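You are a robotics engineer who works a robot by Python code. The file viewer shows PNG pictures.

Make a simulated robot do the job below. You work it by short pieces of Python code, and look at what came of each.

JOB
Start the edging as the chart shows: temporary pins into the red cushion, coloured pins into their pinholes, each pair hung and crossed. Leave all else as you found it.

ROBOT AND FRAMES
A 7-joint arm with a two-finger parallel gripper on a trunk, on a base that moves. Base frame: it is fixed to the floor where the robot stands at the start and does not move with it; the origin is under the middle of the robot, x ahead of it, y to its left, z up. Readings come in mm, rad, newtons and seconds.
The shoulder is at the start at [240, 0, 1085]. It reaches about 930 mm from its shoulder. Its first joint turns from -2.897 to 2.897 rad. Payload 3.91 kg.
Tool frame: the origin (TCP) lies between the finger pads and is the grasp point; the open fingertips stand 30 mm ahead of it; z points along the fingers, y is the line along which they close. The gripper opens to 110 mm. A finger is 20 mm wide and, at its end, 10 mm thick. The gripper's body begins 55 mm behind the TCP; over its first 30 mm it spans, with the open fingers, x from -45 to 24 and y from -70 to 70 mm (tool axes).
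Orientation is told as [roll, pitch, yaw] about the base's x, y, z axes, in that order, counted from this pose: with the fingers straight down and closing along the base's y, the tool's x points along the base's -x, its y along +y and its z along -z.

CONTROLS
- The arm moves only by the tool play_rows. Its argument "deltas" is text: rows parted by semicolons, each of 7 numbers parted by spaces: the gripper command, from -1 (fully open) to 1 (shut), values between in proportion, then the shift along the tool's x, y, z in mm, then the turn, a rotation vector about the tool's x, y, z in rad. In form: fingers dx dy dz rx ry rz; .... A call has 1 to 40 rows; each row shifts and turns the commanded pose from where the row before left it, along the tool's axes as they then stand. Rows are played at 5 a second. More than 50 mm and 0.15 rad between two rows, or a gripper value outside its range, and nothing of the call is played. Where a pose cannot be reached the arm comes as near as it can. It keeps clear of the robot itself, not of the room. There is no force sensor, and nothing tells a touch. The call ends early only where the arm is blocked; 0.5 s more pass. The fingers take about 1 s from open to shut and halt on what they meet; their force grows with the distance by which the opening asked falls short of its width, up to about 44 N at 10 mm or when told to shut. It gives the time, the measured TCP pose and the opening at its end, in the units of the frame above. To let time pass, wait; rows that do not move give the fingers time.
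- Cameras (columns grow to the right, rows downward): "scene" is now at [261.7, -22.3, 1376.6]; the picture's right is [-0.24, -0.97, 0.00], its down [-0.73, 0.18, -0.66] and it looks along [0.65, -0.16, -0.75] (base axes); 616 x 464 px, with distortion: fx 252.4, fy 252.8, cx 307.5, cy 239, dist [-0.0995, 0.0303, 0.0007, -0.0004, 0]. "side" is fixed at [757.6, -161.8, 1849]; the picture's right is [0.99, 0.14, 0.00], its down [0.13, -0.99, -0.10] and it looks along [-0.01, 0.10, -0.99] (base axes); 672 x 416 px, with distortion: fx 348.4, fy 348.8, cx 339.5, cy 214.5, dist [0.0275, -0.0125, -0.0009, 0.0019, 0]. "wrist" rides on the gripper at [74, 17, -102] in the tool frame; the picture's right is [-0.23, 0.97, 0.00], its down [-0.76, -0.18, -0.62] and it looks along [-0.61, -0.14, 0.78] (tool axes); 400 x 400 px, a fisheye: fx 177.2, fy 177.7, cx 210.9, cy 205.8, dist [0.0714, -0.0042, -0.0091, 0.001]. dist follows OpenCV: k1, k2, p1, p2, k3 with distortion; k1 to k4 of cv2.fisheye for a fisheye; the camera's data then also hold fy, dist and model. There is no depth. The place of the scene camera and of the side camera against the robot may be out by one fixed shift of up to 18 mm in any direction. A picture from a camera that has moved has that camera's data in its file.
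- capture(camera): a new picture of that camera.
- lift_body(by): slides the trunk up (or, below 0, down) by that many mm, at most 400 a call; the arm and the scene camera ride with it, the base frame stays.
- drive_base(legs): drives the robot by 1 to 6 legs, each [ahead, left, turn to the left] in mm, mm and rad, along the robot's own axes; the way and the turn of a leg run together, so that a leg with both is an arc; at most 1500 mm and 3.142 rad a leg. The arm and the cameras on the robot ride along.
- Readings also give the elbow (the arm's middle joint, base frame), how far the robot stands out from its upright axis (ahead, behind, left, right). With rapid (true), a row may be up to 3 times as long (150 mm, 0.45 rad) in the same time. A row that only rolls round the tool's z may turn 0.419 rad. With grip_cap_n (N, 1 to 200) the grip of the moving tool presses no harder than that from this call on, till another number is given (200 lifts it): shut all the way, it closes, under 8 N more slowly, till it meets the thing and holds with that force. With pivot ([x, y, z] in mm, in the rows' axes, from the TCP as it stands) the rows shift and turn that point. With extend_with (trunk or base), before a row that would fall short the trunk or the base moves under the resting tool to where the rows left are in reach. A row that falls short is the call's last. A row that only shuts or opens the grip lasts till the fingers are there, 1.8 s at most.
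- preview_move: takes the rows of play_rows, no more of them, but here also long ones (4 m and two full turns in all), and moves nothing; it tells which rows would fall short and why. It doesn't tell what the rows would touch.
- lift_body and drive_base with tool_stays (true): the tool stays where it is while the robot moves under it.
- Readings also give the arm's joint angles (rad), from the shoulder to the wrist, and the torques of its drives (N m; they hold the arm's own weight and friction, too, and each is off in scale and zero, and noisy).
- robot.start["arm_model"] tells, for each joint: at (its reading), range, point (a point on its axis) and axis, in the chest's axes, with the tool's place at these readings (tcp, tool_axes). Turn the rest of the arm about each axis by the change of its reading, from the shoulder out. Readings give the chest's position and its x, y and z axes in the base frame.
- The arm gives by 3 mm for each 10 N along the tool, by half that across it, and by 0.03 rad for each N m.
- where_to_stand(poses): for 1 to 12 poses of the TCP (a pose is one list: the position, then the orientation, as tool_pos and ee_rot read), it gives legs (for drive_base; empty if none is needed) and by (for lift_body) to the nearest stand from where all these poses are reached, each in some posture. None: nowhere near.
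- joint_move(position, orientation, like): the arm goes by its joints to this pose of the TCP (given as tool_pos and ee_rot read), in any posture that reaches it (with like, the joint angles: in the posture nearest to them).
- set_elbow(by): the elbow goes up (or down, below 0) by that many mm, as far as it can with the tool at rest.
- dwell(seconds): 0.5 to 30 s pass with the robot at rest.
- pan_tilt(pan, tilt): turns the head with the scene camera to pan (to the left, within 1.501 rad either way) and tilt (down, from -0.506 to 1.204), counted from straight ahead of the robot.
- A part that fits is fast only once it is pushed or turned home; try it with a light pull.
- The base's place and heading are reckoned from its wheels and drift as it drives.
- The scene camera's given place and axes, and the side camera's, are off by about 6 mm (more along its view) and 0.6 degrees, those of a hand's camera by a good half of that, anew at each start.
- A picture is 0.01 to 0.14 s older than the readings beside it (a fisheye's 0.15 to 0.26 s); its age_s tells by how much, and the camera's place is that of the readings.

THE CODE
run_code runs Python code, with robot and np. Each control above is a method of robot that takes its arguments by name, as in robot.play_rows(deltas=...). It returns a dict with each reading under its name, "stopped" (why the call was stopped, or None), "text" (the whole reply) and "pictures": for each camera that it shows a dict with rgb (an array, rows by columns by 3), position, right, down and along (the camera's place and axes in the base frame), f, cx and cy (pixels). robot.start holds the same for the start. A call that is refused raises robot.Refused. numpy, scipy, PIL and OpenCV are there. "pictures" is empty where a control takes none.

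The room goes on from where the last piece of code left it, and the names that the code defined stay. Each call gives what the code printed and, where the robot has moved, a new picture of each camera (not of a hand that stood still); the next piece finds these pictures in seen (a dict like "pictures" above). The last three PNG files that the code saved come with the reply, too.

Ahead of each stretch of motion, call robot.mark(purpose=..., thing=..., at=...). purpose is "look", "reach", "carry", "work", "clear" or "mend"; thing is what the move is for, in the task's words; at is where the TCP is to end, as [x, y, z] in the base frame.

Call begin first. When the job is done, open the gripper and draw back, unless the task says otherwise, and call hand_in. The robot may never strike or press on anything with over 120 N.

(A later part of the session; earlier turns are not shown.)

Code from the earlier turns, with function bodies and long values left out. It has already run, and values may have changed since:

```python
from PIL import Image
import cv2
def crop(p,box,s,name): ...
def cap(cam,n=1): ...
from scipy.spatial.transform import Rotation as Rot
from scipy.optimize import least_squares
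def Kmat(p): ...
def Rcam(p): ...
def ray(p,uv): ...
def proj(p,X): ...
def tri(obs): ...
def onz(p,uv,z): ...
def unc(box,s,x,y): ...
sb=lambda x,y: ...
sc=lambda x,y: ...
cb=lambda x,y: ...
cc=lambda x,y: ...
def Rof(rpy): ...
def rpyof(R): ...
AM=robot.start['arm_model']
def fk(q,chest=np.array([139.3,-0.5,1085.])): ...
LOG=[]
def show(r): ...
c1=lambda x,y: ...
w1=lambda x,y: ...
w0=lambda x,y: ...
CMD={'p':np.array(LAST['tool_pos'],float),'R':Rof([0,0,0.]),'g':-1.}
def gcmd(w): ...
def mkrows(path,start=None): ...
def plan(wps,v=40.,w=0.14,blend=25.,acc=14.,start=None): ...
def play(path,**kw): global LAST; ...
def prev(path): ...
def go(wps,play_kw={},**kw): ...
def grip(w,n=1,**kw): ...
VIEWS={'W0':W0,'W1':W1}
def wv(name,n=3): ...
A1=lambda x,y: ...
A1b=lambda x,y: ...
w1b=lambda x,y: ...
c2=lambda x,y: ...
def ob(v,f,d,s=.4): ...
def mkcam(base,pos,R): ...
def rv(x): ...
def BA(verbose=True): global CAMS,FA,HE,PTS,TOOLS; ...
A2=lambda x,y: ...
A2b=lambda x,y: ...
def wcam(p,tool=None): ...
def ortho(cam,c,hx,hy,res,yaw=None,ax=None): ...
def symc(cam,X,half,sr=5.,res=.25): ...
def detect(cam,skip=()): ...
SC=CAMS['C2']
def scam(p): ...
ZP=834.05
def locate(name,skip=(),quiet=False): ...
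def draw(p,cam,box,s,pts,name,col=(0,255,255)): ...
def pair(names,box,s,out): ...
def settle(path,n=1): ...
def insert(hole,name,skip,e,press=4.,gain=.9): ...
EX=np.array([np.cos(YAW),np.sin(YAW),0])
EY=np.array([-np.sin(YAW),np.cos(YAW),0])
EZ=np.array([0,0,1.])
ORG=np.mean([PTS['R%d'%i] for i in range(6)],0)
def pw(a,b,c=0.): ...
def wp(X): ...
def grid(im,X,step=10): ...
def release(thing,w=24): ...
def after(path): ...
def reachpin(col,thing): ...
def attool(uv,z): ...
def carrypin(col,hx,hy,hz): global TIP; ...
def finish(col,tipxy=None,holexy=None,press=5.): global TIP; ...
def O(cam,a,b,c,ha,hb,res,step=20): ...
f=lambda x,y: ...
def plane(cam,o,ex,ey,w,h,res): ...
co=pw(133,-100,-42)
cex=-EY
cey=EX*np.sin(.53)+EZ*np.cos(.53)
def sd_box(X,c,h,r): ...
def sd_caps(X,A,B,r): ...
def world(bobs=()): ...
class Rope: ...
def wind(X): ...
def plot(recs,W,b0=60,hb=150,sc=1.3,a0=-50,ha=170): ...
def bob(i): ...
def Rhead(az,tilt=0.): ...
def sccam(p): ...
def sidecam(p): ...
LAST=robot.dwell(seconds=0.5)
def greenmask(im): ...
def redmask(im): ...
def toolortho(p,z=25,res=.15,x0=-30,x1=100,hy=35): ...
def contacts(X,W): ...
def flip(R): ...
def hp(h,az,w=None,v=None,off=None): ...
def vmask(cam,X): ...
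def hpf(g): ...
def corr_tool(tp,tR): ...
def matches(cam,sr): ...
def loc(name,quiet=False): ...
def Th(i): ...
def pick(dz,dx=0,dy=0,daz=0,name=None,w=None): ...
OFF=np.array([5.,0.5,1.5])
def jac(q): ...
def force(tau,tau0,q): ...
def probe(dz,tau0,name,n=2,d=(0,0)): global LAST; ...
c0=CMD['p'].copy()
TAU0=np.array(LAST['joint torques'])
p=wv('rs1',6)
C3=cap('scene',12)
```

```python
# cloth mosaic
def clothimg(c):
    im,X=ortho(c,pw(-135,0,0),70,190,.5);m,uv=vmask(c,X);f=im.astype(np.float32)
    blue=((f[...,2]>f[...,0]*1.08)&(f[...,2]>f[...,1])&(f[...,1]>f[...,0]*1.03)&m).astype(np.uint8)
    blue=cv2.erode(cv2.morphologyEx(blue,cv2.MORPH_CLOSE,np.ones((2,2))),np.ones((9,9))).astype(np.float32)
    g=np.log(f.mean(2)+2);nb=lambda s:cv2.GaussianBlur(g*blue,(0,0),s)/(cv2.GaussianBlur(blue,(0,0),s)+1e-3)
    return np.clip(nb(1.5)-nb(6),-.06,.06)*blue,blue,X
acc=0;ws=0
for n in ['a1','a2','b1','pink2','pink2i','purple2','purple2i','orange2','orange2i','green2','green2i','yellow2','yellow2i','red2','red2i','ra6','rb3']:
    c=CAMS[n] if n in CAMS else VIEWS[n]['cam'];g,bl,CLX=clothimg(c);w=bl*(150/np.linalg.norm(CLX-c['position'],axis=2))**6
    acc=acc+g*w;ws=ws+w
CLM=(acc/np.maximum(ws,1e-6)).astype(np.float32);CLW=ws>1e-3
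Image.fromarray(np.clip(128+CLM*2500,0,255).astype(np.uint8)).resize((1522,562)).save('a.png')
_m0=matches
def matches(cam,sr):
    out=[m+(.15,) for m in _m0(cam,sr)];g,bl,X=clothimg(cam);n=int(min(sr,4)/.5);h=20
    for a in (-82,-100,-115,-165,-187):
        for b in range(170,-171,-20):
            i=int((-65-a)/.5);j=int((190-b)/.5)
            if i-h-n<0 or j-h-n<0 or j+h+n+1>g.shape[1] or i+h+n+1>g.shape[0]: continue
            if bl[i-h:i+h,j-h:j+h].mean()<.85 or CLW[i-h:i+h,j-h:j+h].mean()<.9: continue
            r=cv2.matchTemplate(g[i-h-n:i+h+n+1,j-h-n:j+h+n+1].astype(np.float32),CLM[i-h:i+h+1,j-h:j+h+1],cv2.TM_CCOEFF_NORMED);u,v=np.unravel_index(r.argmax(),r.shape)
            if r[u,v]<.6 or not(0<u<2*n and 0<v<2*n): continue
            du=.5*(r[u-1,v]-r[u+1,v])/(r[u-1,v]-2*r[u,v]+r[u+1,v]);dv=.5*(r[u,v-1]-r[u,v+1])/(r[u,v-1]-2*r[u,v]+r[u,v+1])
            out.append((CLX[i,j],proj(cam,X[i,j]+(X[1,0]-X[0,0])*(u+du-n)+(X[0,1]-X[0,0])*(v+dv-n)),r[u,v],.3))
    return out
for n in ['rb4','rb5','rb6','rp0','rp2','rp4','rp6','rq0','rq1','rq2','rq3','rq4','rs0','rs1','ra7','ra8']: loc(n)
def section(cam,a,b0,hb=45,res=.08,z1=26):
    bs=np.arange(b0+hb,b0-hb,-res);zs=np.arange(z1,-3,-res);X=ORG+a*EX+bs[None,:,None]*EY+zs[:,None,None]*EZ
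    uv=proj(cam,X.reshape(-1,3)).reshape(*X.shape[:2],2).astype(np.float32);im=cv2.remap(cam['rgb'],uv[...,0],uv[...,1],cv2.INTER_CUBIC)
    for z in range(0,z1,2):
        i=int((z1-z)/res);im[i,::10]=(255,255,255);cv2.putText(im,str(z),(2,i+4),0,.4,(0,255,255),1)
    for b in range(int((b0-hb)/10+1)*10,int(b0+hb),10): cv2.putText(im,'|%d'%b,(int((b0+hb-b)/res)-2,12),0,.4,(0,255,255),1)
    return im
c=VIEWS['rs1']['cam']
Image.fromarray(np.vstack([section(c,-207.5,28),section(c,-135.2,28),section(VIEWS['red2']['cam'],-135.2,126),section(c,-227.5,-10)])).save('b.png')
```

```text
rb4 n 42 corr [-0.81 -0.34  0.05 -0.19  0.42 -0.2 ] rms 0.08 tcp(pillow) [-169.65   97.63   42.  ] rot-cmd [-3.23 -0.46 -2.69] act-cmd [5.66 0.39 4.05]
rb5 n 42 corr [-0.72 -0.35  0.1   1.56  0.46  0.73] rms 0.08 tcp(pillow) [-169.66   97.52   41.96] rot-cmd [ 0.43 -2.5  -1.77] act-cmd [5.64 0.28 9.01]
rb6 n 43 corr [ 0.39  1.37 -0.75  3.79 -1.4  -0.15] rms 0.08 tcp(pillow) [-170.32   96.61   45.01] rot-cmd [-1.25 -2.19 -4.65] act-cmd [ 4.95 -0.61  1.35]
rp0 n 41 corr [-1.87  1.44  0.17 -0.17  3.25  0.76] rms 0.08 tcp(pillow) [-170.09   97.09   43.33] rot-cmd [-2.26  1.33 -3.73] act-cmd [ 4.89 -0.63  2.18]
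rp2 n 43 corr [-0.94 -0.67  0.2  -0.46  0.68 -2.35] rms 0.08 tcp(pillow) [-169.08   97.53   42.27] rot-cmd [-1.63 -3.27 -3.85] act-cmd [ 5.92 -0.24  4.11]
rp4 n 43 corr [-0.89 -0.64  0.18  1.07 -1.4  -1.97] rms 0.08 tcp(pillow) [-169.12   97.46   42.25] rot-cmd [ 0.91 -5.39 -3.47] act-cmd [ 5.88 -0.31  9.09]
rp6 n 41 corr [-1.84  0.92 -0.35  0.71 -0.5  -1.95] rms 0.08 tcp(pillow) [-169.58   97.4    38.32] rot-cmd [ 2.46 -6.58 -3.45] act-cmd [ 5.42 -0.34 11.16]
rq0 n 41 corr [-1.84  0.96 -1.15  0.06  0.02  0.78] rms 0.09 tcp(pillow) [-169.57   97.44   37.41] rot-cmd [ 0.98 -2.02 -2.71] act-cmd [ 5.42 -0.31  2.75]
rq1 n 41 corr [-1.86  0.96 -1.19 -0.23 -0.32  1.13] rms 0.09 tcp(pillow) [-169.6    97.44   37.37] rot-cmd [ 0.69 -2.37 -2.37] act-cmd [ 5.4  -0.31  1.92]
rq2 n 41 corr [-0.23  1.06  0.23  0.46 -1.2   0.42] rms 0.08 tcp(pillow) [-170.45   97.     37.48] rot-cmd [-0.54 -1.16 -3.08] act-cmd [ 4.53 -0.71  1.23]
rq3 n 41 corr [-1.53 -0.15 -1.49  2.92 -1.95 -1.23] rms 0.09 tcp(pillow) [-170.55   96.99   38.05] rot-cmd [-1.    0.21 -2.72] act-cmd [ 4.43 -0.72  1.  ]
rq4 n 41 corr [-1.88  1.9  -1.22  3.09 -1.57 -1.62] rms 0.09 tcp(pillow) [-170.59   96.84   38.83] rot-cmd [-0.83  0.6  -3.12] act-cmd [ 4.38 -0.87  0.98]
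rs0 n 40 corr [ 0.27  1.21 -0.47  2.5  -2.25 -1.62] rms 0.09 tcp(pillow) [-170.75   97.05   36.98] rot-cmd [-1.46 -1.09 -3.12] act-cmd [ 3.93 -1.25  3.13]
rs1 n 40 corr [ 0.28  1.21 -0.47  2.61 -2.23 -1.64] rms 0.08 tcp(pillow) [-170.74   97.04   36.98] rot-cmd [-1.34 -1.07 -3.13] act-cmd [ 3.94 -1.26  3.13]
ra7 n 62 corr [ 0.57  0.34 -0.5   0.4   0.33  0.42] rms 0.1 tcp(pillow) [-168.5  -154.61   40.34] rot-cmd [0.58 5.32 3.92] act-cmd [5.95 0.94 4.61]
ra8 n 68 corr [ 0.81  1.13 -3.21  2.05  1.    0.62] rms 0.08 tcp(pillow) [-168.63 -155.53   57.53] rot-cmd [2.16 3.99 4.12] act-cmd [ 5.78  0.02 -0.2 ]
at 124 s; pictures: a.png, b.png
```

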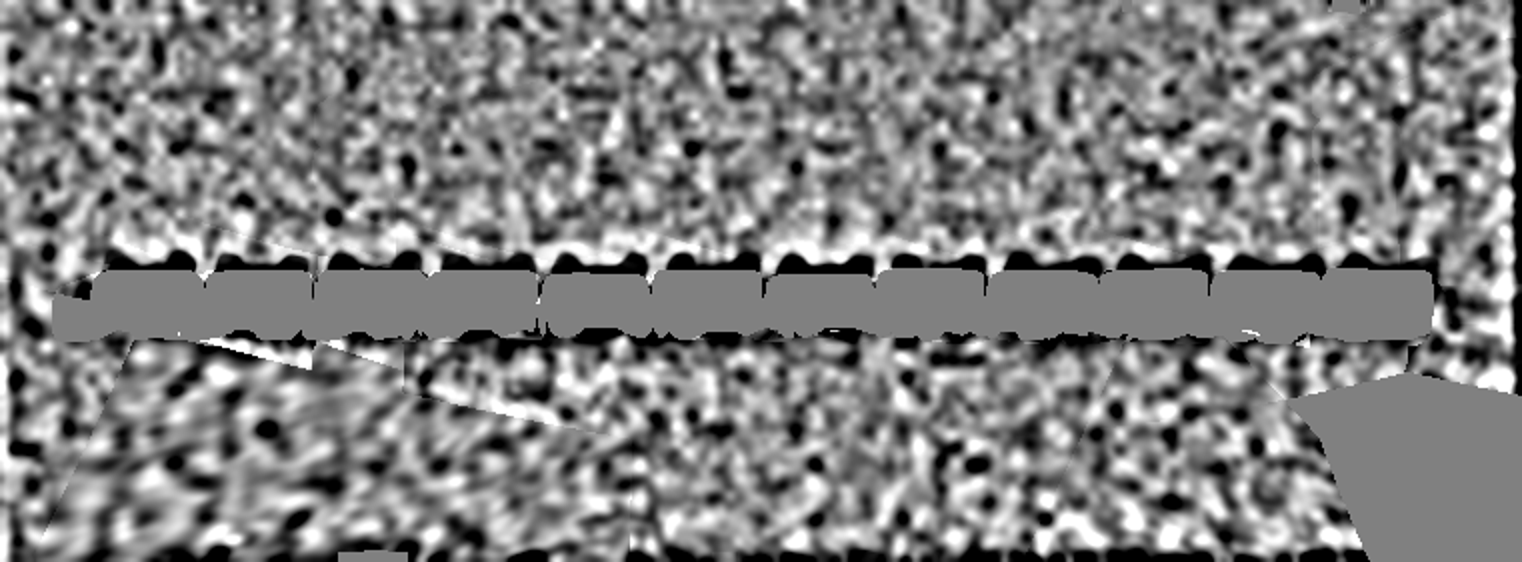

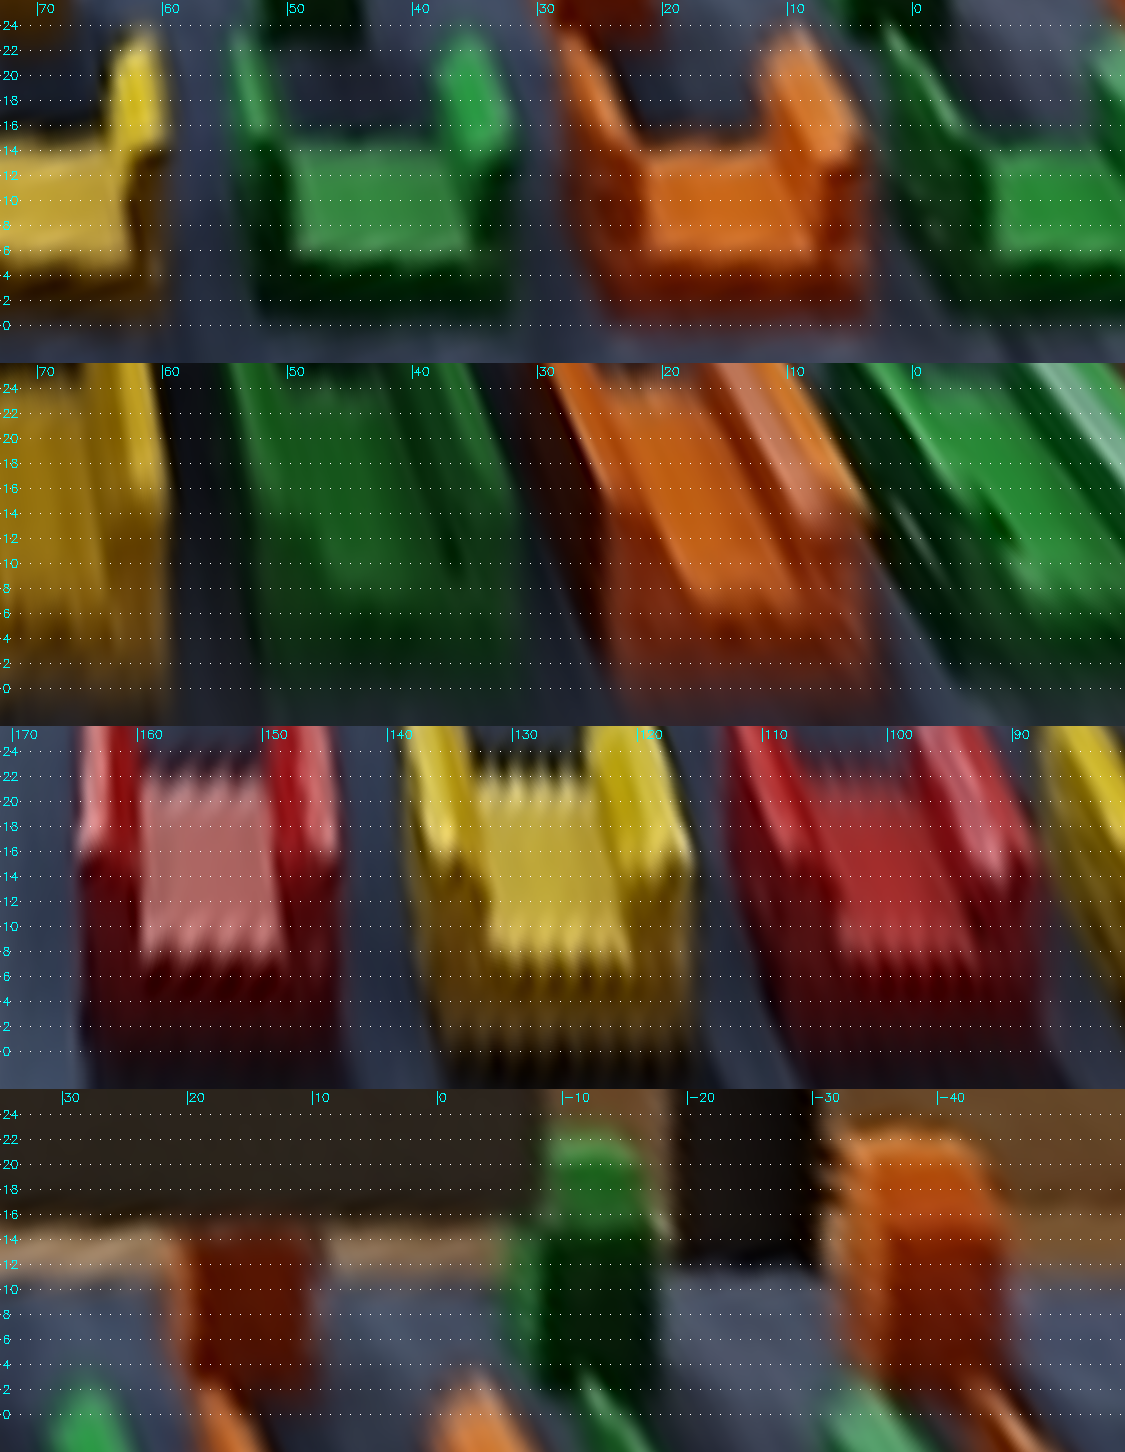

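```python
def scfit(C,verbose=True):
    c=sccam(C);M=[]
    for a,z,ha in ((-222,9,22),(-138,8,14),(-25,0,22)):
        for b in range(-140,150,28):
            T,X=ortho(SC,pw(a,b,z),ha,20,.5);im,Y=ortho(c,pw(a,b,z),ha+6,26,.5)
            r=cv2.matchTemplate(im.astype(np.float32),T.astype(np.float32),cv2.TM_CCOEFF_NORMED);u,v=np.unravel_index(r.argmax(),r.shape)
            if r[u,v]<.88 or not(0<u<24 and 0<v<24): continue
            du=.5*(r[u-1,v]-r[u+1,v])/(r[u-1,v]-2*r[u,v]+r[u+1,v]);dv=.5*(r[u,v-1]-r[u,v+1])/(r[u,v-1]-2*r[u,v]+r[u,v+1])
            M.append((pw(a,b,z),proj(c,pw(a-(u+du-12)*.5,b-(v+dv-12)*.5,z))))
    if len(M)<4: return c
    X=np.array([m[0] for m in M]);uv=np.array([m[1] for m in M]);mk=lambda x:mkcam(C,c['position']+x[:3],rv(x[3:]/1000)@Rcam(c))
    s=least_squares(lambda x:np.r_[((proj(mk(x),X)-uv)/.1).ravel(),x[:3]/1.5,x[3:]/2],np.zeros(6),loss='soft_l1')
    if verbose: print('scene fit',len(M),s.x,np.sqrt((s.fun[:-6]**2).mean())*.1)
    return mk(s.x)
sc3=scfit(C3)
def OO(cam,a,b,z,ha,hb,res,lines=()):
    im,X=ortho(cam,pw(a,b,z),ha,hb,res);im=grid(im,X,10)
    for l in lines: im[::5,int((b+hb-l)/res)]=(0,255,255)
    return im
cam,(tp,tR)=VIEWS['rs1']['cam'],VIEWS['rs1']['fit']
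ims=[OO(sc3,-195,98,z,45,22,.12,[98,91.5,104.5]) for z in (12,16)]+[OO(sc3,-195,-154,12,45,22,.12,[-154])]
Image.fromarray(np.hstack(ims)).save('a.png')
ims=[OO(cam,-130,98,z,45,22,.12,[98]) for z in (12,16)]+[OO(VIEWS['ra8']['cam'],-195,-154,12,45,22,.12,[-154])]
Image.fromarray(np.hstack(ims)).save('b.png')
```

```text
scene fit 15 [ 0.58 -0.08 -0.04  0.57  0.52 -0.25] 0.06012171002718614
at 124 s; pictures: a.png, b.png
```

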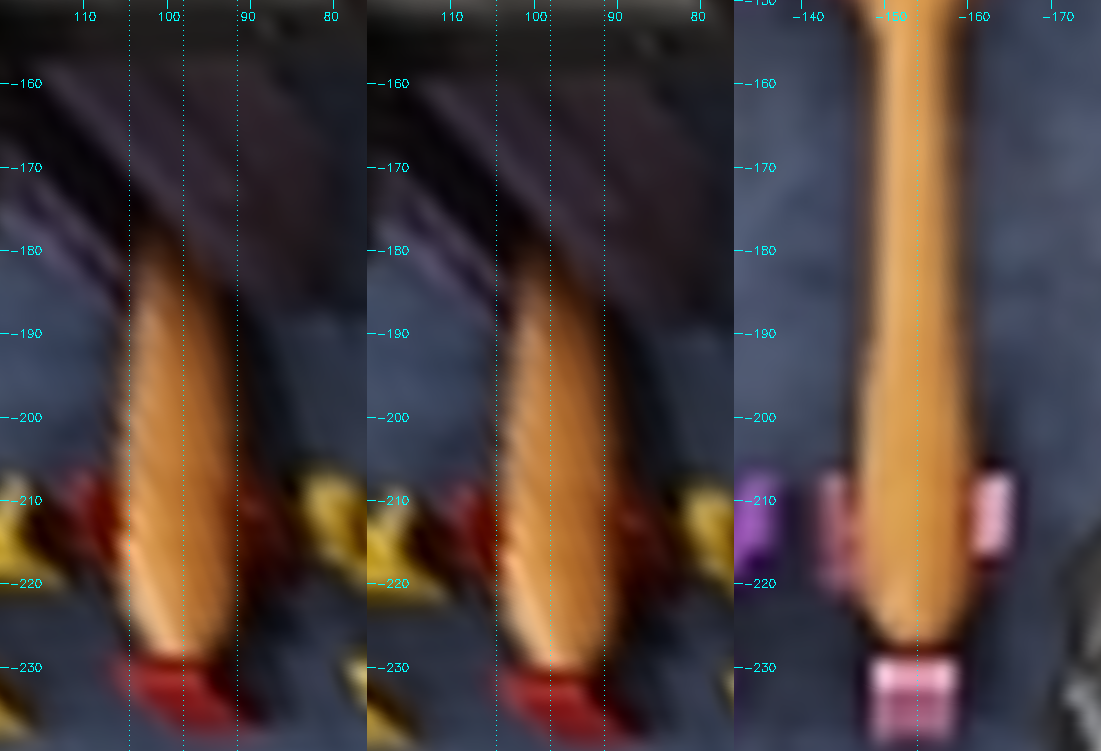

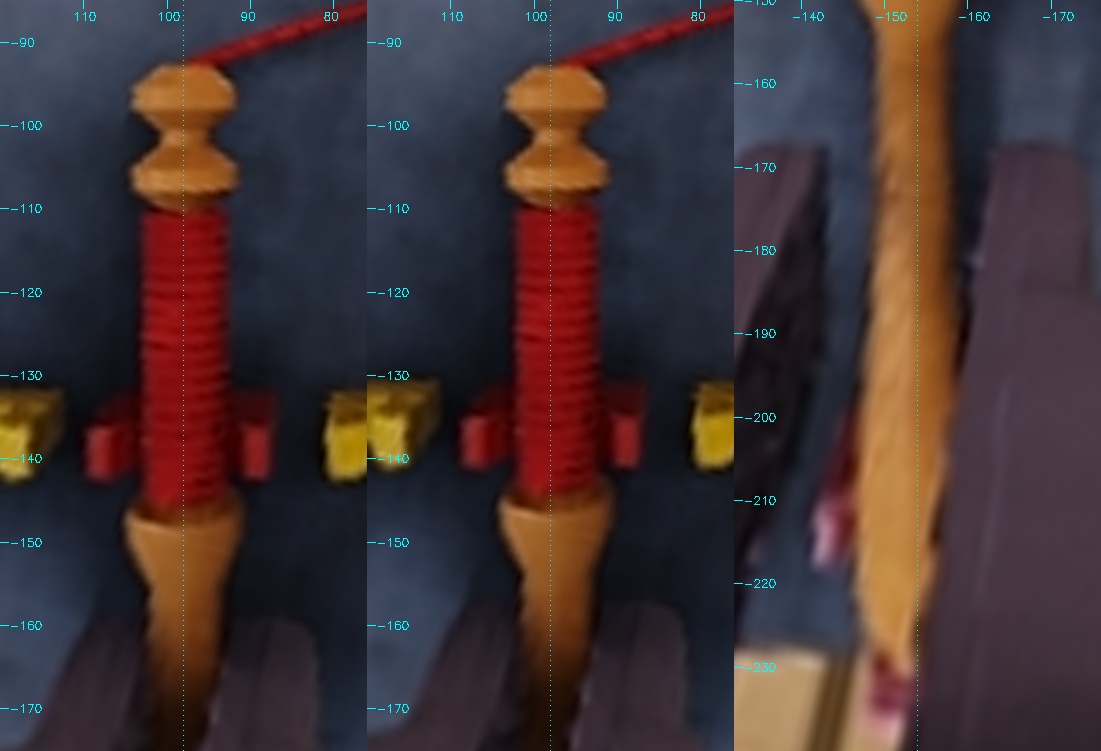

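```python
c1_=wcam(VIEWS['ra2'],corr_tool(*VIEWS['ra2']['tool']))
def chartimg(c,res=.25): return plane(c,co+cex*20,cex,cey,260,230,res)
ims=[chartimg(c) for c in (c1_,VIEWS['b3']['cam'])]
for im in ims:
    for y in range(0,230,10): cv2.putText(im,str(y),(2,int((230-y)/.25)+4),0,.4,(0,0,0),1);cv2.line(im,(28,int((230-y)/.25)),(40,int((230-y)/.25)),(0,0,0),1)
Image.fromarray(ims[0]).save('a.png');Image.fromarray(ims[1]).save('b.png')
```

```text
at 124 s; pictures: a.png, b.png
```

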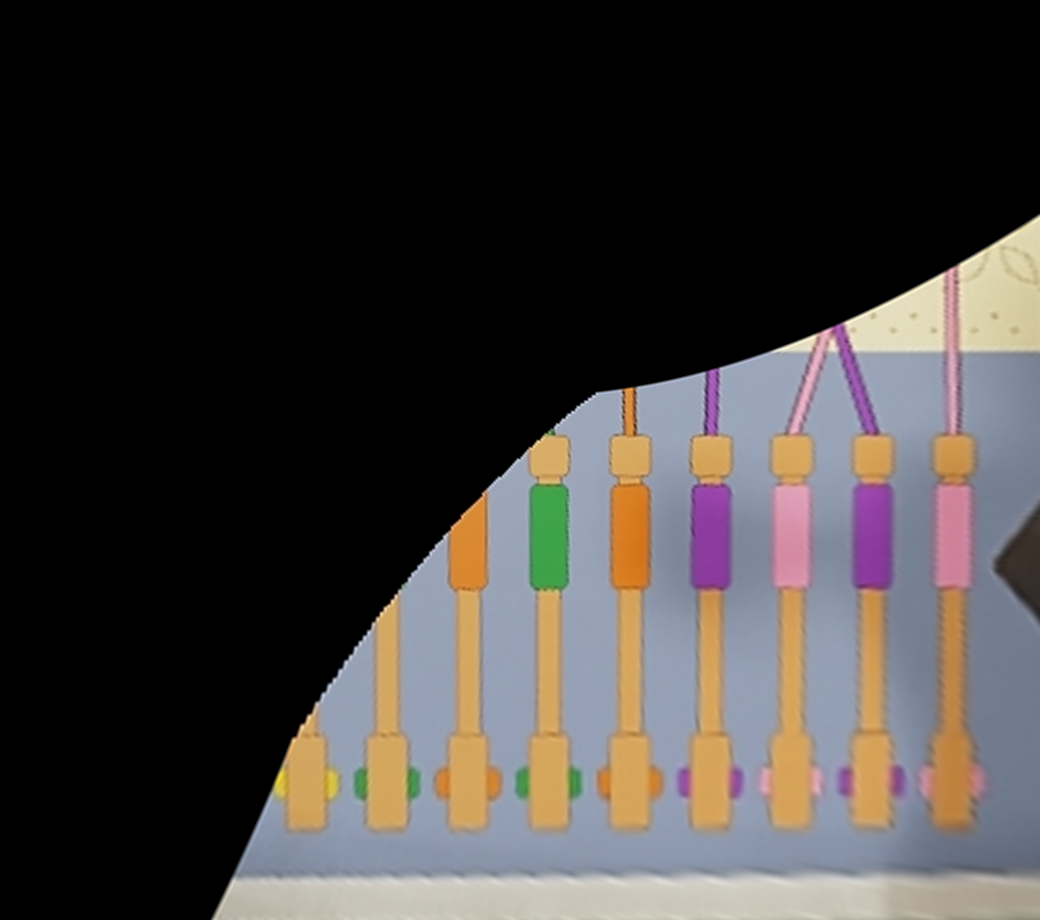

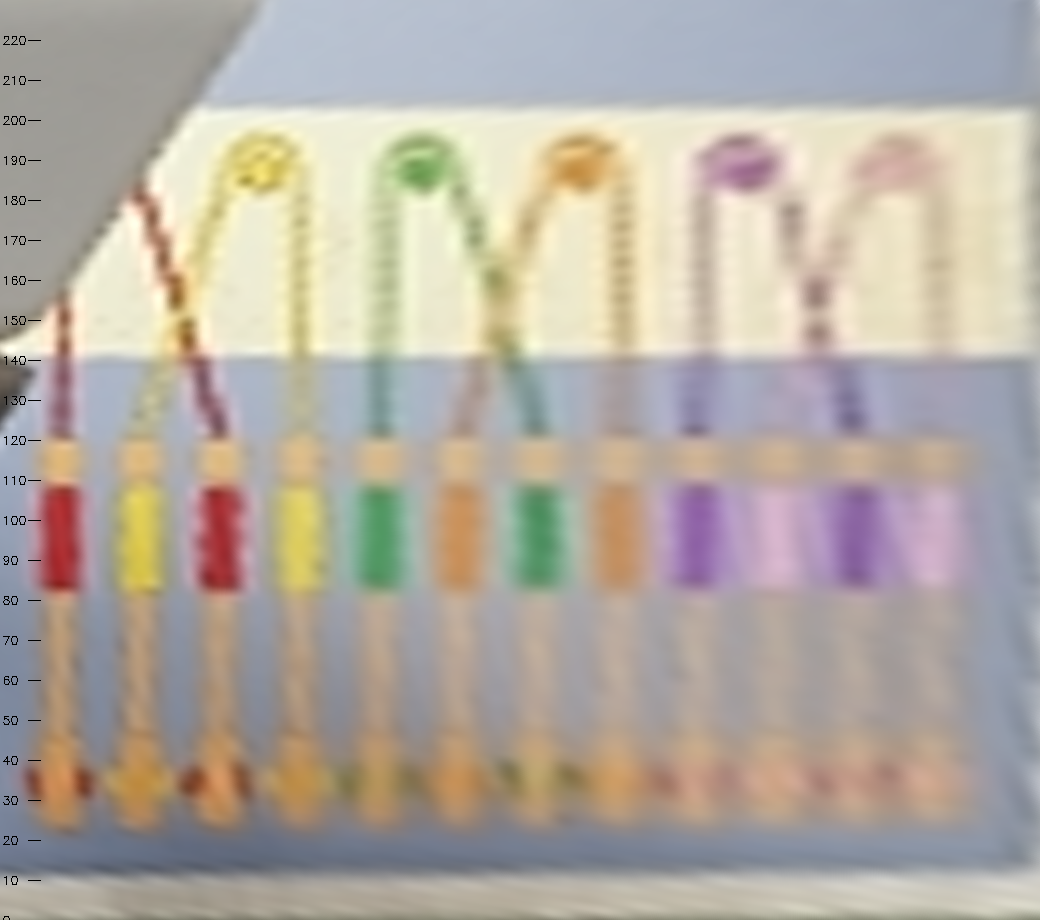

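```python
robot.mark(purpose='work',thing='press the red bobbin home again',at=list(CMD['p']+OFF))
c0=CMD['p'].copy();cam,(tp,tR)=VIEWS['rs1']['cam'],VIEWS['rs1']['fit']
lat=pw(-92.0-77.7,98.0-.75,37)-tp;lat[2]=0;print(lat)
play([(c0+[0,0,8],CMD['R'],1.)]+[(c0+lat+[0,0,z],CMD['R'],1.) for z in (18,20,14,8,6,6)])
wv('rt0',1);loc('rt0');TAU0=np.array(LAST['joint torques'])
e=wp(VIEWS['rt0']['fit'][0]);d=(pw(-92.0-77.7,98.0-.75,0)-pw(e[0],e[1],0))[:2]*.8
for i,dz in enumerate((-2,-1,-1,-2,-3)): probe(dz,TAU0,'rt%d'%(i+1),2,d if i==0 else (0,0))
```

```text
[1.05 0.17 0.  ]
t 125.8 rows 7 cmd [674.11 177.65 873.9 ] err [-2.41  0.85  1.9 ] rot err(mrad) [-4.92  2.2  -1.49] grip 8.0 q [0.449, 1.778, -1.691, 2.189, -1.466, 1.358, 1.756] tau [-0.19, 11.82, 8.48, -1.5, -0.13, -0.06, 0.03] stop None
rt0 n 41 corr [-0.2   0.46  0.14  1.51 -0.83 -1.64] rms 0.07 tcp(pillow) [-169.85   97.83   41.89] rot-cmd [-3.41  1.37 -3.14] act-cmd [ 3.81 -0.67  2.04]
rt1 t 126.3 cmd z 37.9 tcp [-169.04   97.67   40.35] read z 38.2 F [ 0.4  0.3 -0.2] None
rt2 t 126.8 cmd z 36.9 tcp [-169.62   97.56   38.38] read z 38.9 F [ 0.9  1.  -1.1] None
rt3 t 127.3 cmd z 35.9 tcp [-169.86   97.62   37.32] read z 37.7 F [0.4 0.2 1.6] None
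rt4 t 127.8 cmd z 33.9 tcp [-169.62   97.57   37.26] read z 37.8 F [1.  0.4 6.1] None
rt5 t 128.3 cmd z 30.9 tcp [-169.6    97.59   37.28] read z 37.8 F [ 0.6 -0.4 11.9] None
at 128 s; pictures: scene, wrist, side
```

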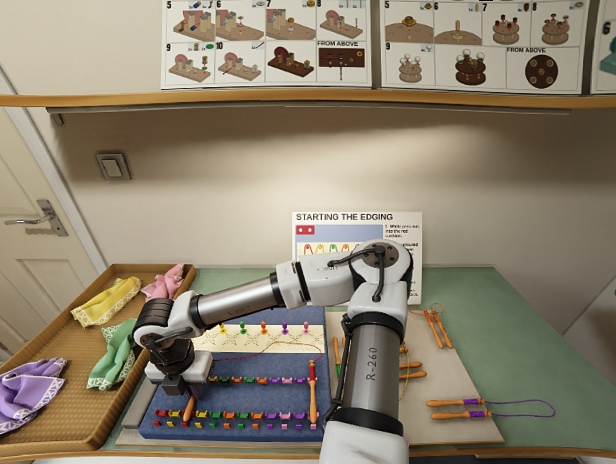

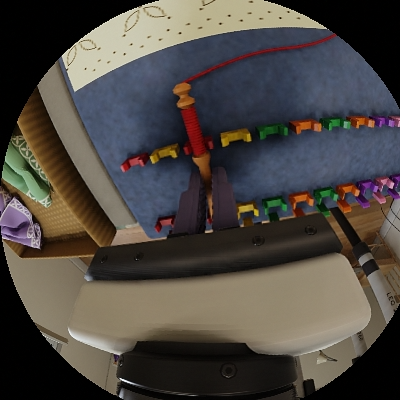

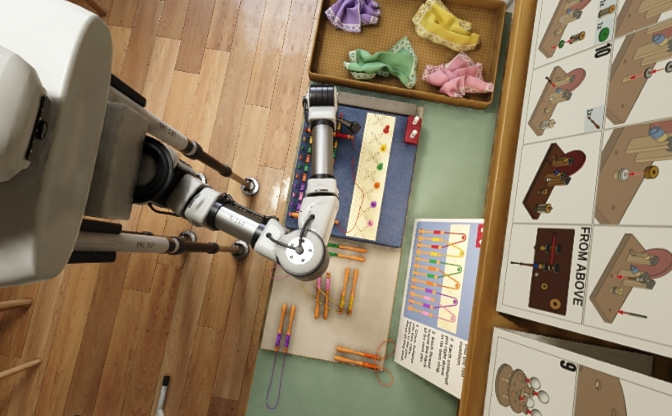

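```python
robot.mark(purpose='work',thing='light pull on the red bobbin to check the clip',at=list(CMD['p']+OFF+[0,0,10]))
c0=CMD['p'].copy()
play([(c0+[0,0,3.8],CMD['R'],1.)]*2)
play([(c0+[0,0,3.8],CMD['R'],1.)]*2,grip_cap_n=2)
wv('ru0',2);loc('ru0')
probe(2.2,TAU0,'ru1',2);probe(2,TAU0,'ru2',3)
Image.fromarray(np.hstack([OO(VIEWS[n]['cam'],-130,98,12,45,20,.12,[98]) for n in ('rt5','ru0','ru1','ru2')])).save('a.png')
```

```text
t 128.8 rows 2 cmd [674.21 177.18 868.7 ] err [-2.01  1.42  3.1 ] rot err(mrad) [-4.92  2.19  0.51] grip 8.0 q [0.449, 1.773, -1.702, 2.189, -1.475, 1.353, 1.754] tau [0.54, 11.49, 7.02, -1.58, -0.68, -0.2, 0.02] stop None
t 129.3 rows 2 cmd [674.21 177.18 868.7 ] err [-2.01  1.42  3.1 ] rot err(mrad) [-4.92  2.19  0.51] grip 8.0 q [0.45, 1.773, -1.702, 2.189, -1.475, 1.351, 1.754] tau [0.42, 11.24, 6.98, -1.76, -0.6, -0.1, -0.03] stop None
ru0 n 41 corr [-0.38  0.08 -0.48  2.36 -1.71 -2.59] rms 0.09 tcp(pillow) [-169.51   97.57   37.27] rot-cmd [-2.56  0.48 -2.08] act-cmd [ 4.03 -0.48  2.61]
ru1 t 129.8 cmd z 36.9 tcp [-169.48   97.57   37.28] read z 37.8 F [-2.1  0.7 -0.1] None
ru2 t 130.5 cmd z 38.9 tcp [-168.39   97.4    39.41] read z 41.1 F [ 0.7  1.1 -1.7] None
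at 131 s; pictures: scene, wrist, side, a.png
```

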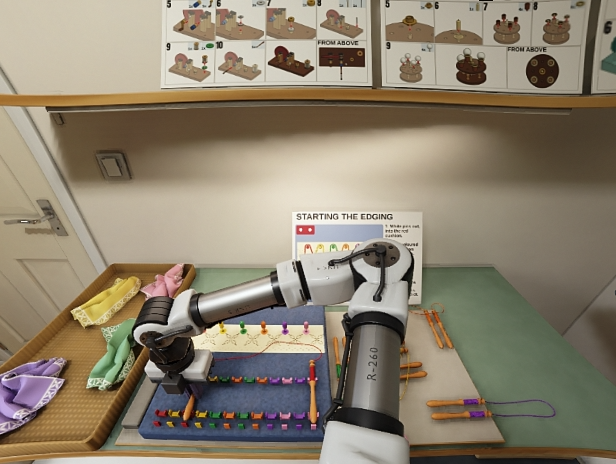

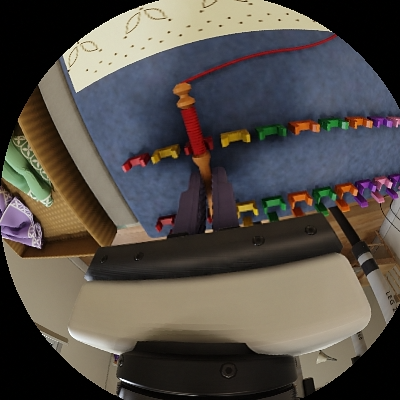

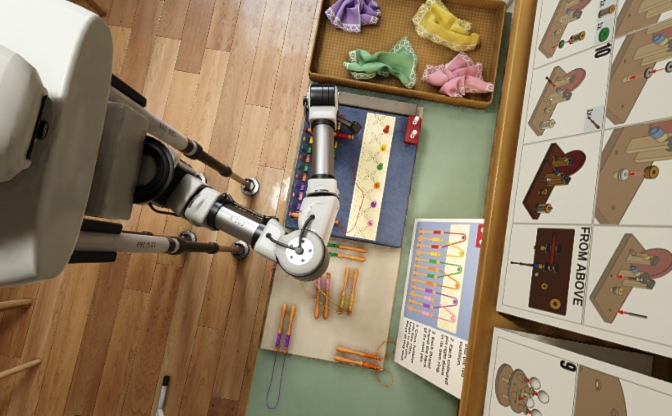

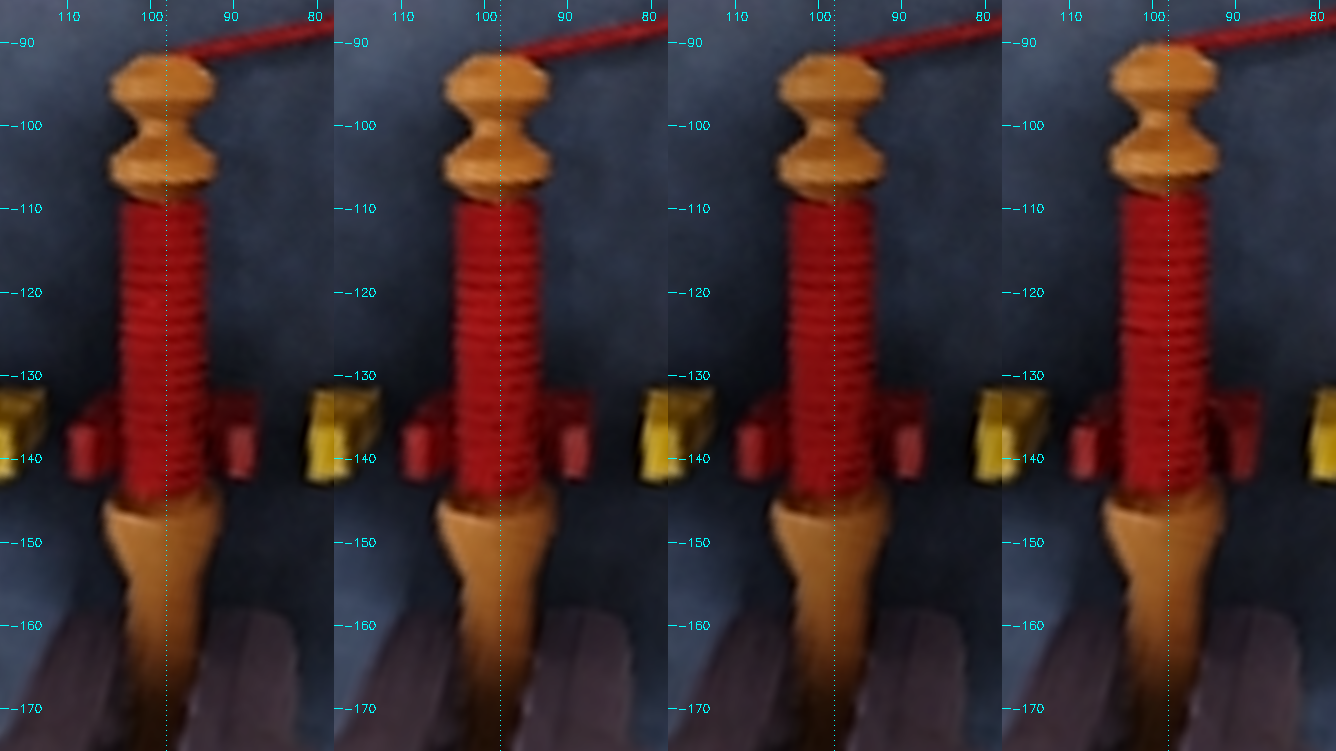

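```python
robot.mark(purpose='work',thing='press the red bobbin home again',at=list(CMD['p']+OFF))
c0=CMD['p'].copy();lat=np.array([-0.3,0,0])
play([(c0+[0,0,8],CMD['R'],1.)]+[(c0+lat+[0,0,z],CMD['R'],1.) for z in (16,16,9,4,1,0)],grip_cap_n=30)
wv('rv0',1);loc('rv0');TAU0=np.array(LAST['joint torques'])
for i,dz in enumerate((-2,-1.5,-2,-3)): probe(dz,TAU0,'rv%d'%(i+1),2)
c0=CMD['p'].copy()
play([(c0+[0,0,4],CMD['R'],1.),(c0+[0,0,4],CMD['R'],gcmd(14)),(c0+[0,0,5],CMD['R'],gcmd(14)),(c0+[0,0,6],CMD['R'],gcmd(14))])
wv('rv5',2);loc('rv5')
Image.fromarray(np.hstack([OO(VIEWS[n]['cam'],-130,98,12,45,20,.12,[98]) for n in ('rv0','rv2','rv4','rv5')])).save('a.png')
```

```text
t 132.1 rows 7 cmd [673.91 177.18 872.9 ] err [-3.21  1.32  2.3 ] rot err(mrad) [-4.92  2.2  -1.49] grip 8.0 q [0.452, 1.78, -1.695, 2.19, -1.468, 1.353, 1.752] tau [-0.09, 11.84, 8.43, -0.88, -0.12, -0.05, 0.04] stop None
rv0 n 41 corr [ 1.46 -0.19  0.43  1.97 -0.55 -1.28] rms 0.08 tcp(pillow) [-169.16   97.21   41.58] rot-cmd [-2.95  1.65 -2.77] act-cmd [ 4.67 -0.85  2.73]
rv1 t 132.8 cmd z 36.9 tcp [-169.43   96.97   38.9 ] read z 39.5 F [-0.4 -0.1  0.2] None
rv2 t 133.3 cmd z 35.4 tcp [-169.47   97.14   38.17] read z 38.5 F [-0.5  0.7  0.7] None
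rv3 t 133.8 cmd z 33.4 tcp [-169.56   97.46   37.2 ] read z 38.6 F [-0.7 -0.7  9.3] None
rv4 t 134.3 cmd z 30.4 tcp [-169.57   97.46   37.2 ] read z 38.5 F [-1.  -2.  17.9] None
t 135.6 rows 4 cmd [673.91 177.18 870.4 ] err [-2.01  0.32  2.1 ] rot err(mrad) [-4.96  1.2  -1.49] grip 14.0 q [0.45, 1.777, -1.703, 2.19, -1.477, 1.347, 1.758] tau [0.37, 12.41, 8.64, -1.13, -0.02, 0.04, -0.05] stop None
rv5 n 41 corr [-0.19  1.07 -1.98  3.09 -2.51 -1.7 ] rms 0.09 tcp(pillow) [-169.62   97.44   36.47] rot-cmd [-1.87 -1.31 -3.2 ] act-cmd [ 4.22 -0.59  0.12]
at 136 s; pictures: scene, wrist, side, a.png
```

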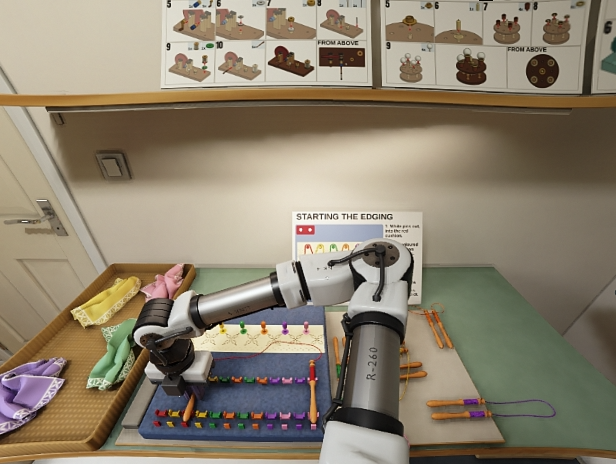

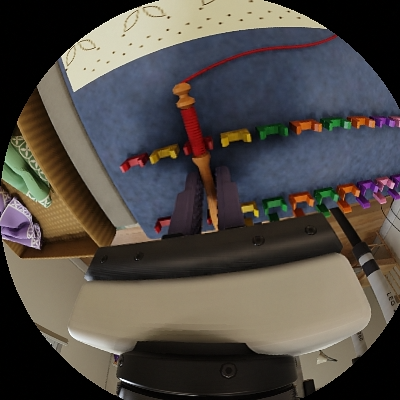

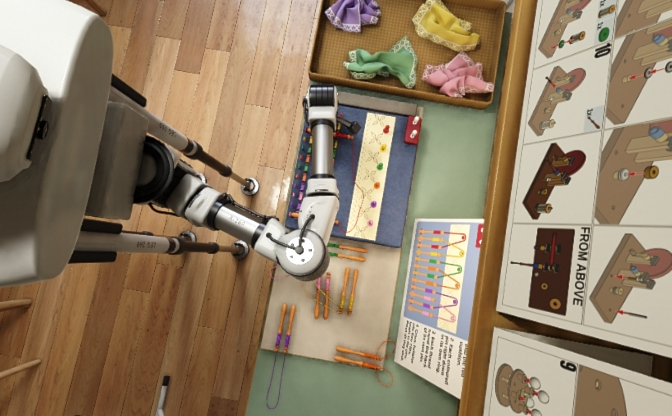

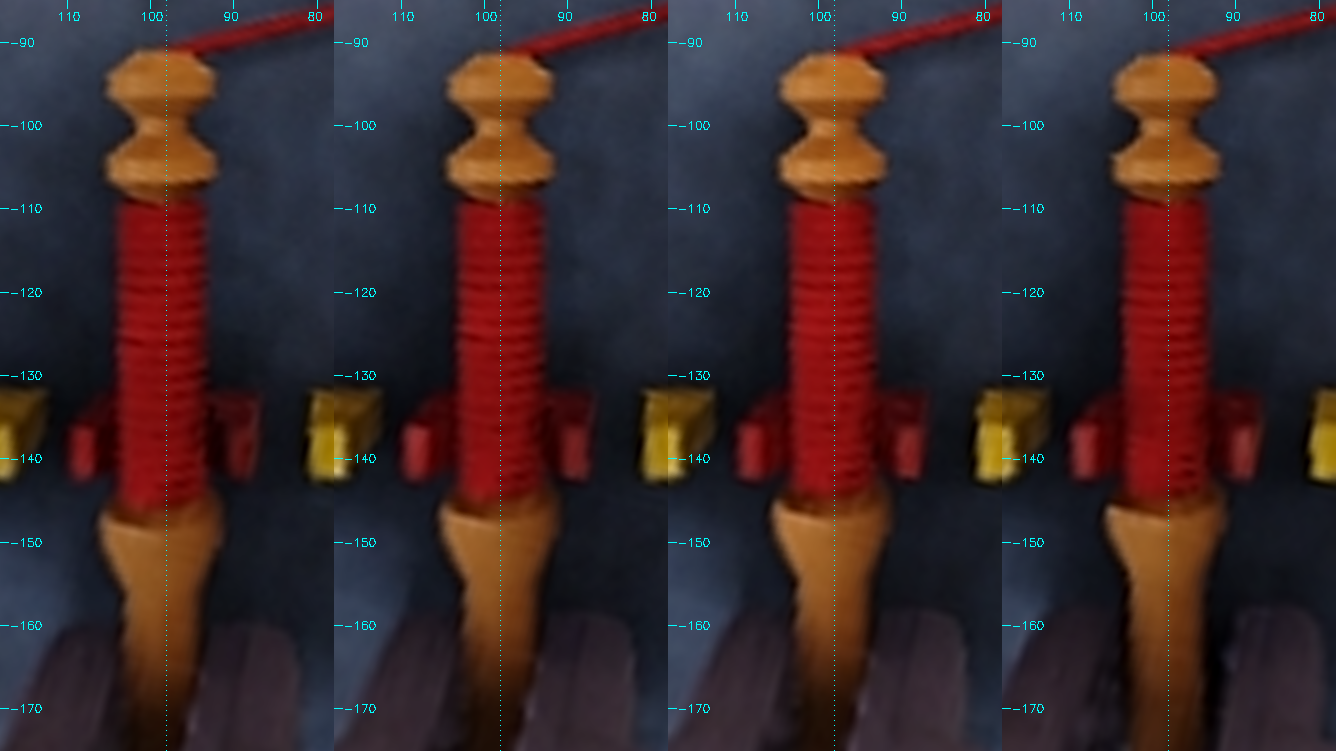

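```python
robot.mark(purpose='work',thing='light pull on the red bobbin to check the clip',at=list(CMD['p']+OFF+[0,0,6]))
c0=CMD['p'].copy()
play([(c0,CMD['R'],1.)],grip_cap_n=1)
wv('rw0',2);loc('rw0')
play([(c0+[0,0,z],CMD['R'],1.) for z in (1.5,3,4.5,4.5)])
wv('rw1',2);loc('rw1')
Image.fromarray(np.hstack([OO(VIEWS[n]['cam'],-130,98,12,45,20,.12,[98]) for n in ('rv5','rw0','rw1')])).save('a.png')
```

```text
t 137.9 rows 1 cmd [673.91 177.18 870.4 ] err [-2.01  0.22  2.3 ] rot err(mrad) [-4.96  1.2  -1.49] grip 8.6 q [0.45, 1.777, -1.702, 2.19, -1.477, 1.347, 1.756] tau [0.06, 12.01, 8.53, -1.22, -0.07, -0.02, 0.02] stop None
rw0 n 41 corr [-0.14  1.14 -1.26  3.08 -2.75 -1.41] rms 0.09 tcp(pillow) [-169.58   97.42   37.39] rot-cmd [-1.88 -1.54 -2.91] act-cmd [ 4.26 -0.62  1.04]
t 138.9 rows 4 cmd [673.91 177.18 874.9 ] err [-0.81  0.52  0.9 ] rot err(mrad) [-4.96  1.2  -1.49] grip 8.8 q [0.452, 1.782, -1.693, 2.19, -1.466, 1.353, 1.752] tau [0.2, 12.23, 8.69, -1.45, 0.01, 0.03, -0.06] stop None
rw1 n 42 corr [-0.99  0.76 -0.74  3.07 -1.75 -1.17] rms 0.08 tcp(pillow) [-169.22   97.35   41.01] rot-cmd [-1.89 -0.55 -2.67] act-cmd [ 4.62 -0.7   0.16]
at 139 s; pictures: scene, wrist, side, a.png
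```

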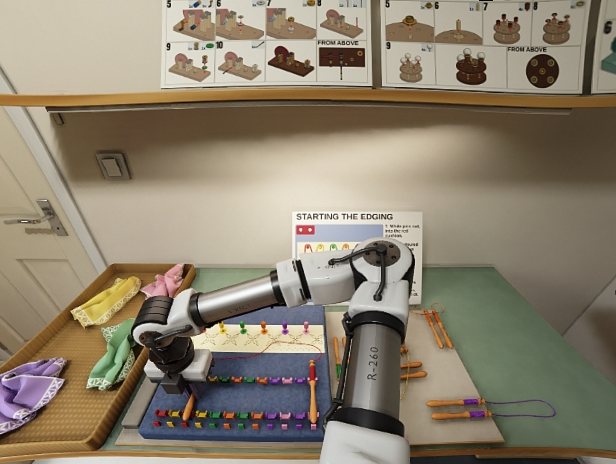

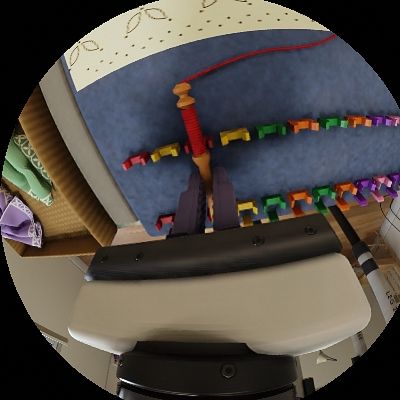

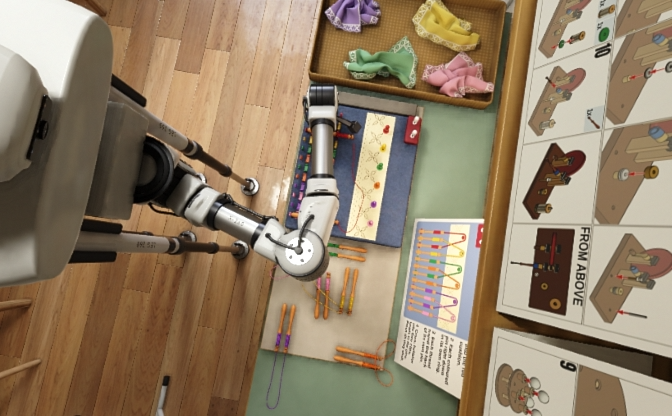

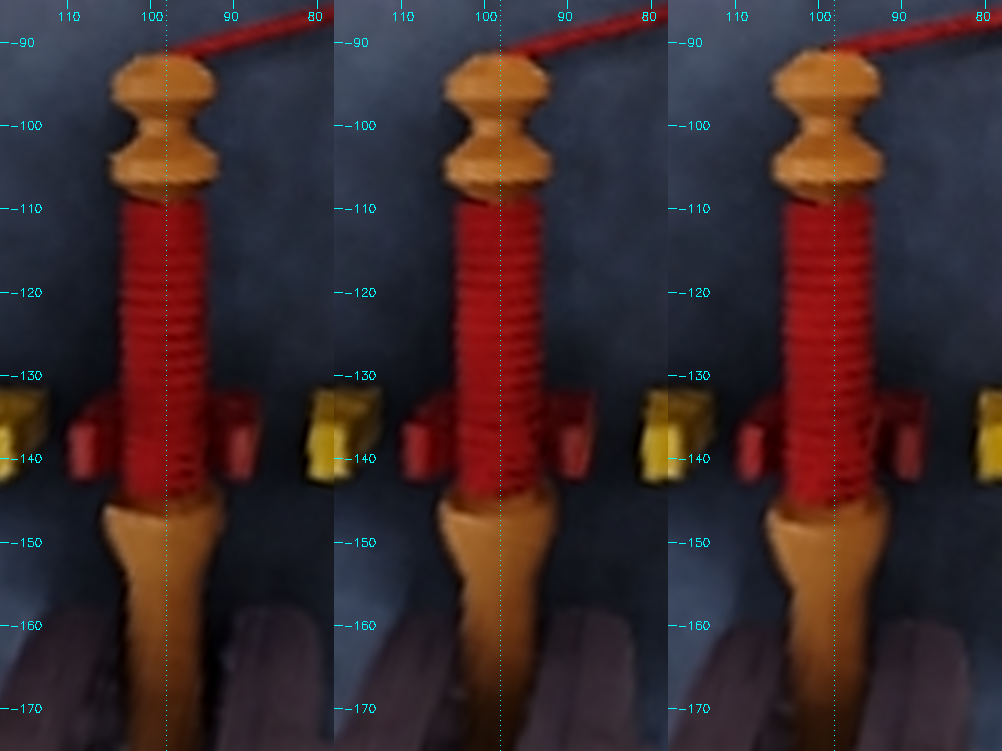

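```python
robot.mark(purpose='work',thing='press the red bobbin till it clicks',at=list(CMD['p']+OFF+[0,0,5]))
c0=CMD['p'].copy();zs=c0[2]-4.5
play([(c0,CMD['R'],1.)]+[(c0+[0,0,z],CMD['R'],1.) for z in (8,15,15,8,2,-2,-5,-8,-8)],grip_cap_n=30)
wv('rx0',2);loc('rx0')
c1=c0+[0,0,-4.5]
play([(c1-[0,0,1.5],CMD['R'],gcmd(14)),(c1-[0,0,1],CMD['R'],gcmd(14)),(c1,CMD['R'],gcmd(14)),(c1+[0,0,7],CMD['R'],gcmd(14)),(c1+[0,0,15],CMD['R'],gcmd(14)),(c1+[0,0,15],CMD['R'],gcmd(14)),(c1+[0,0,15],CMD['R'],1.)],grip_cap_n=200)
wv('rx1',2);loc('rx1');TAU0=np.array(LAST['joint torques'])
for i,dz in enumerate((-2,-2,-3,-4,-4,-4,-4)): probe(dz,TAU0,'rx%d'%(i+2),2)
Image.fromarray(np.hstack([OO(VIEWS[n]['cam'],-130,98,12,45,20,.12,[98]) for n in ('rx0','rx1','rx5','rx8')])).save('a.png')
```

```text
t 141.0 rows 10 cmd [673.91 177.18 866.9 ] err [-2.01  1.52  4.9 ] rot err(mrad) [-3.04 -0.88 -3.5 ] grip 8.0 q [0.449, 1.778, -1.705, 2.19, -1.477, 1.346, 1.756] tau [-0.82, 10.29, 5.72, -0.55, -0.12, -0.17, 0.06] stop None
rx0 n 41 corr [-0.55 -0.14 -0.51  1.57 -0.36  1.24] rms 0.09 tcp(pillow) [-169.99   97.41   37.24] rot-cmd [-1.48 -1.24 -2.26] act-cmd [ 3.85 -0.61  4.39]
t 143.1 rows 7 cmd [673.91 177.18 885.4 ] err [-1.21 -0.48  2.1 ] rot err(mrad) [-3.04 -0.88 -3.5 ] grip 0.0 q [0.461, 1.799, -1.669, 2.194, -1.44, 1.363, 1.747] tau [-0.05, 11.97, 8.45, -1.44, -0.08, -0.03, -0.01] stop None
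rx1 n 44 corr [-0.78  0.73 -0.27  2.04 -0.23  1.26] rms 0.07 tcp(pillow) [-169.37   96.31   53.18] rot-cmd [-1.   -1.1  -2.24] act-cmd [ 4.42 -1.73  1.83]
rx2 t 143.6 cmd z 49.4 tcp [-169.93   96.28   52.55] read z 52.1 F [ 0.2 -0.4  1.9] None
rx3 t 144.1 cmd z 47.4 tcp [-170.26   96.32   51.54] read z 52.0 F [ 0.  -0.3  4.7] None
rx4 t 144.6 cmd z 44.4 tcp [-170.23   96.3    51.36] read z 51.7 F [-1.9 -0.7 11.9] None
rx5 t 145.1 cmd z 40.4 tcp [-170.21   96.38   51.19] read z 51.6 F [-2.1 -3.7 22.4] None
rx6 t 145.6 cmd z 36.4 tcp [-170.26   96.35   51.1 ] read z 50.9 F [-1.2 -3.3 37.6] None
rx7 t 146.1 cmd z 32.4 tcp [-170.29   96.25   50.99] read z 50.8 F [-1.2 -4.5 48.2] None
rx8 t 146.6 cmd z 28.4 tcp [-170.28   96.2    50.96] read z 50.8 F [-0.9 -6.9 53.4] None
at 147 s; pictures: scene, wrist, side, a.png
```

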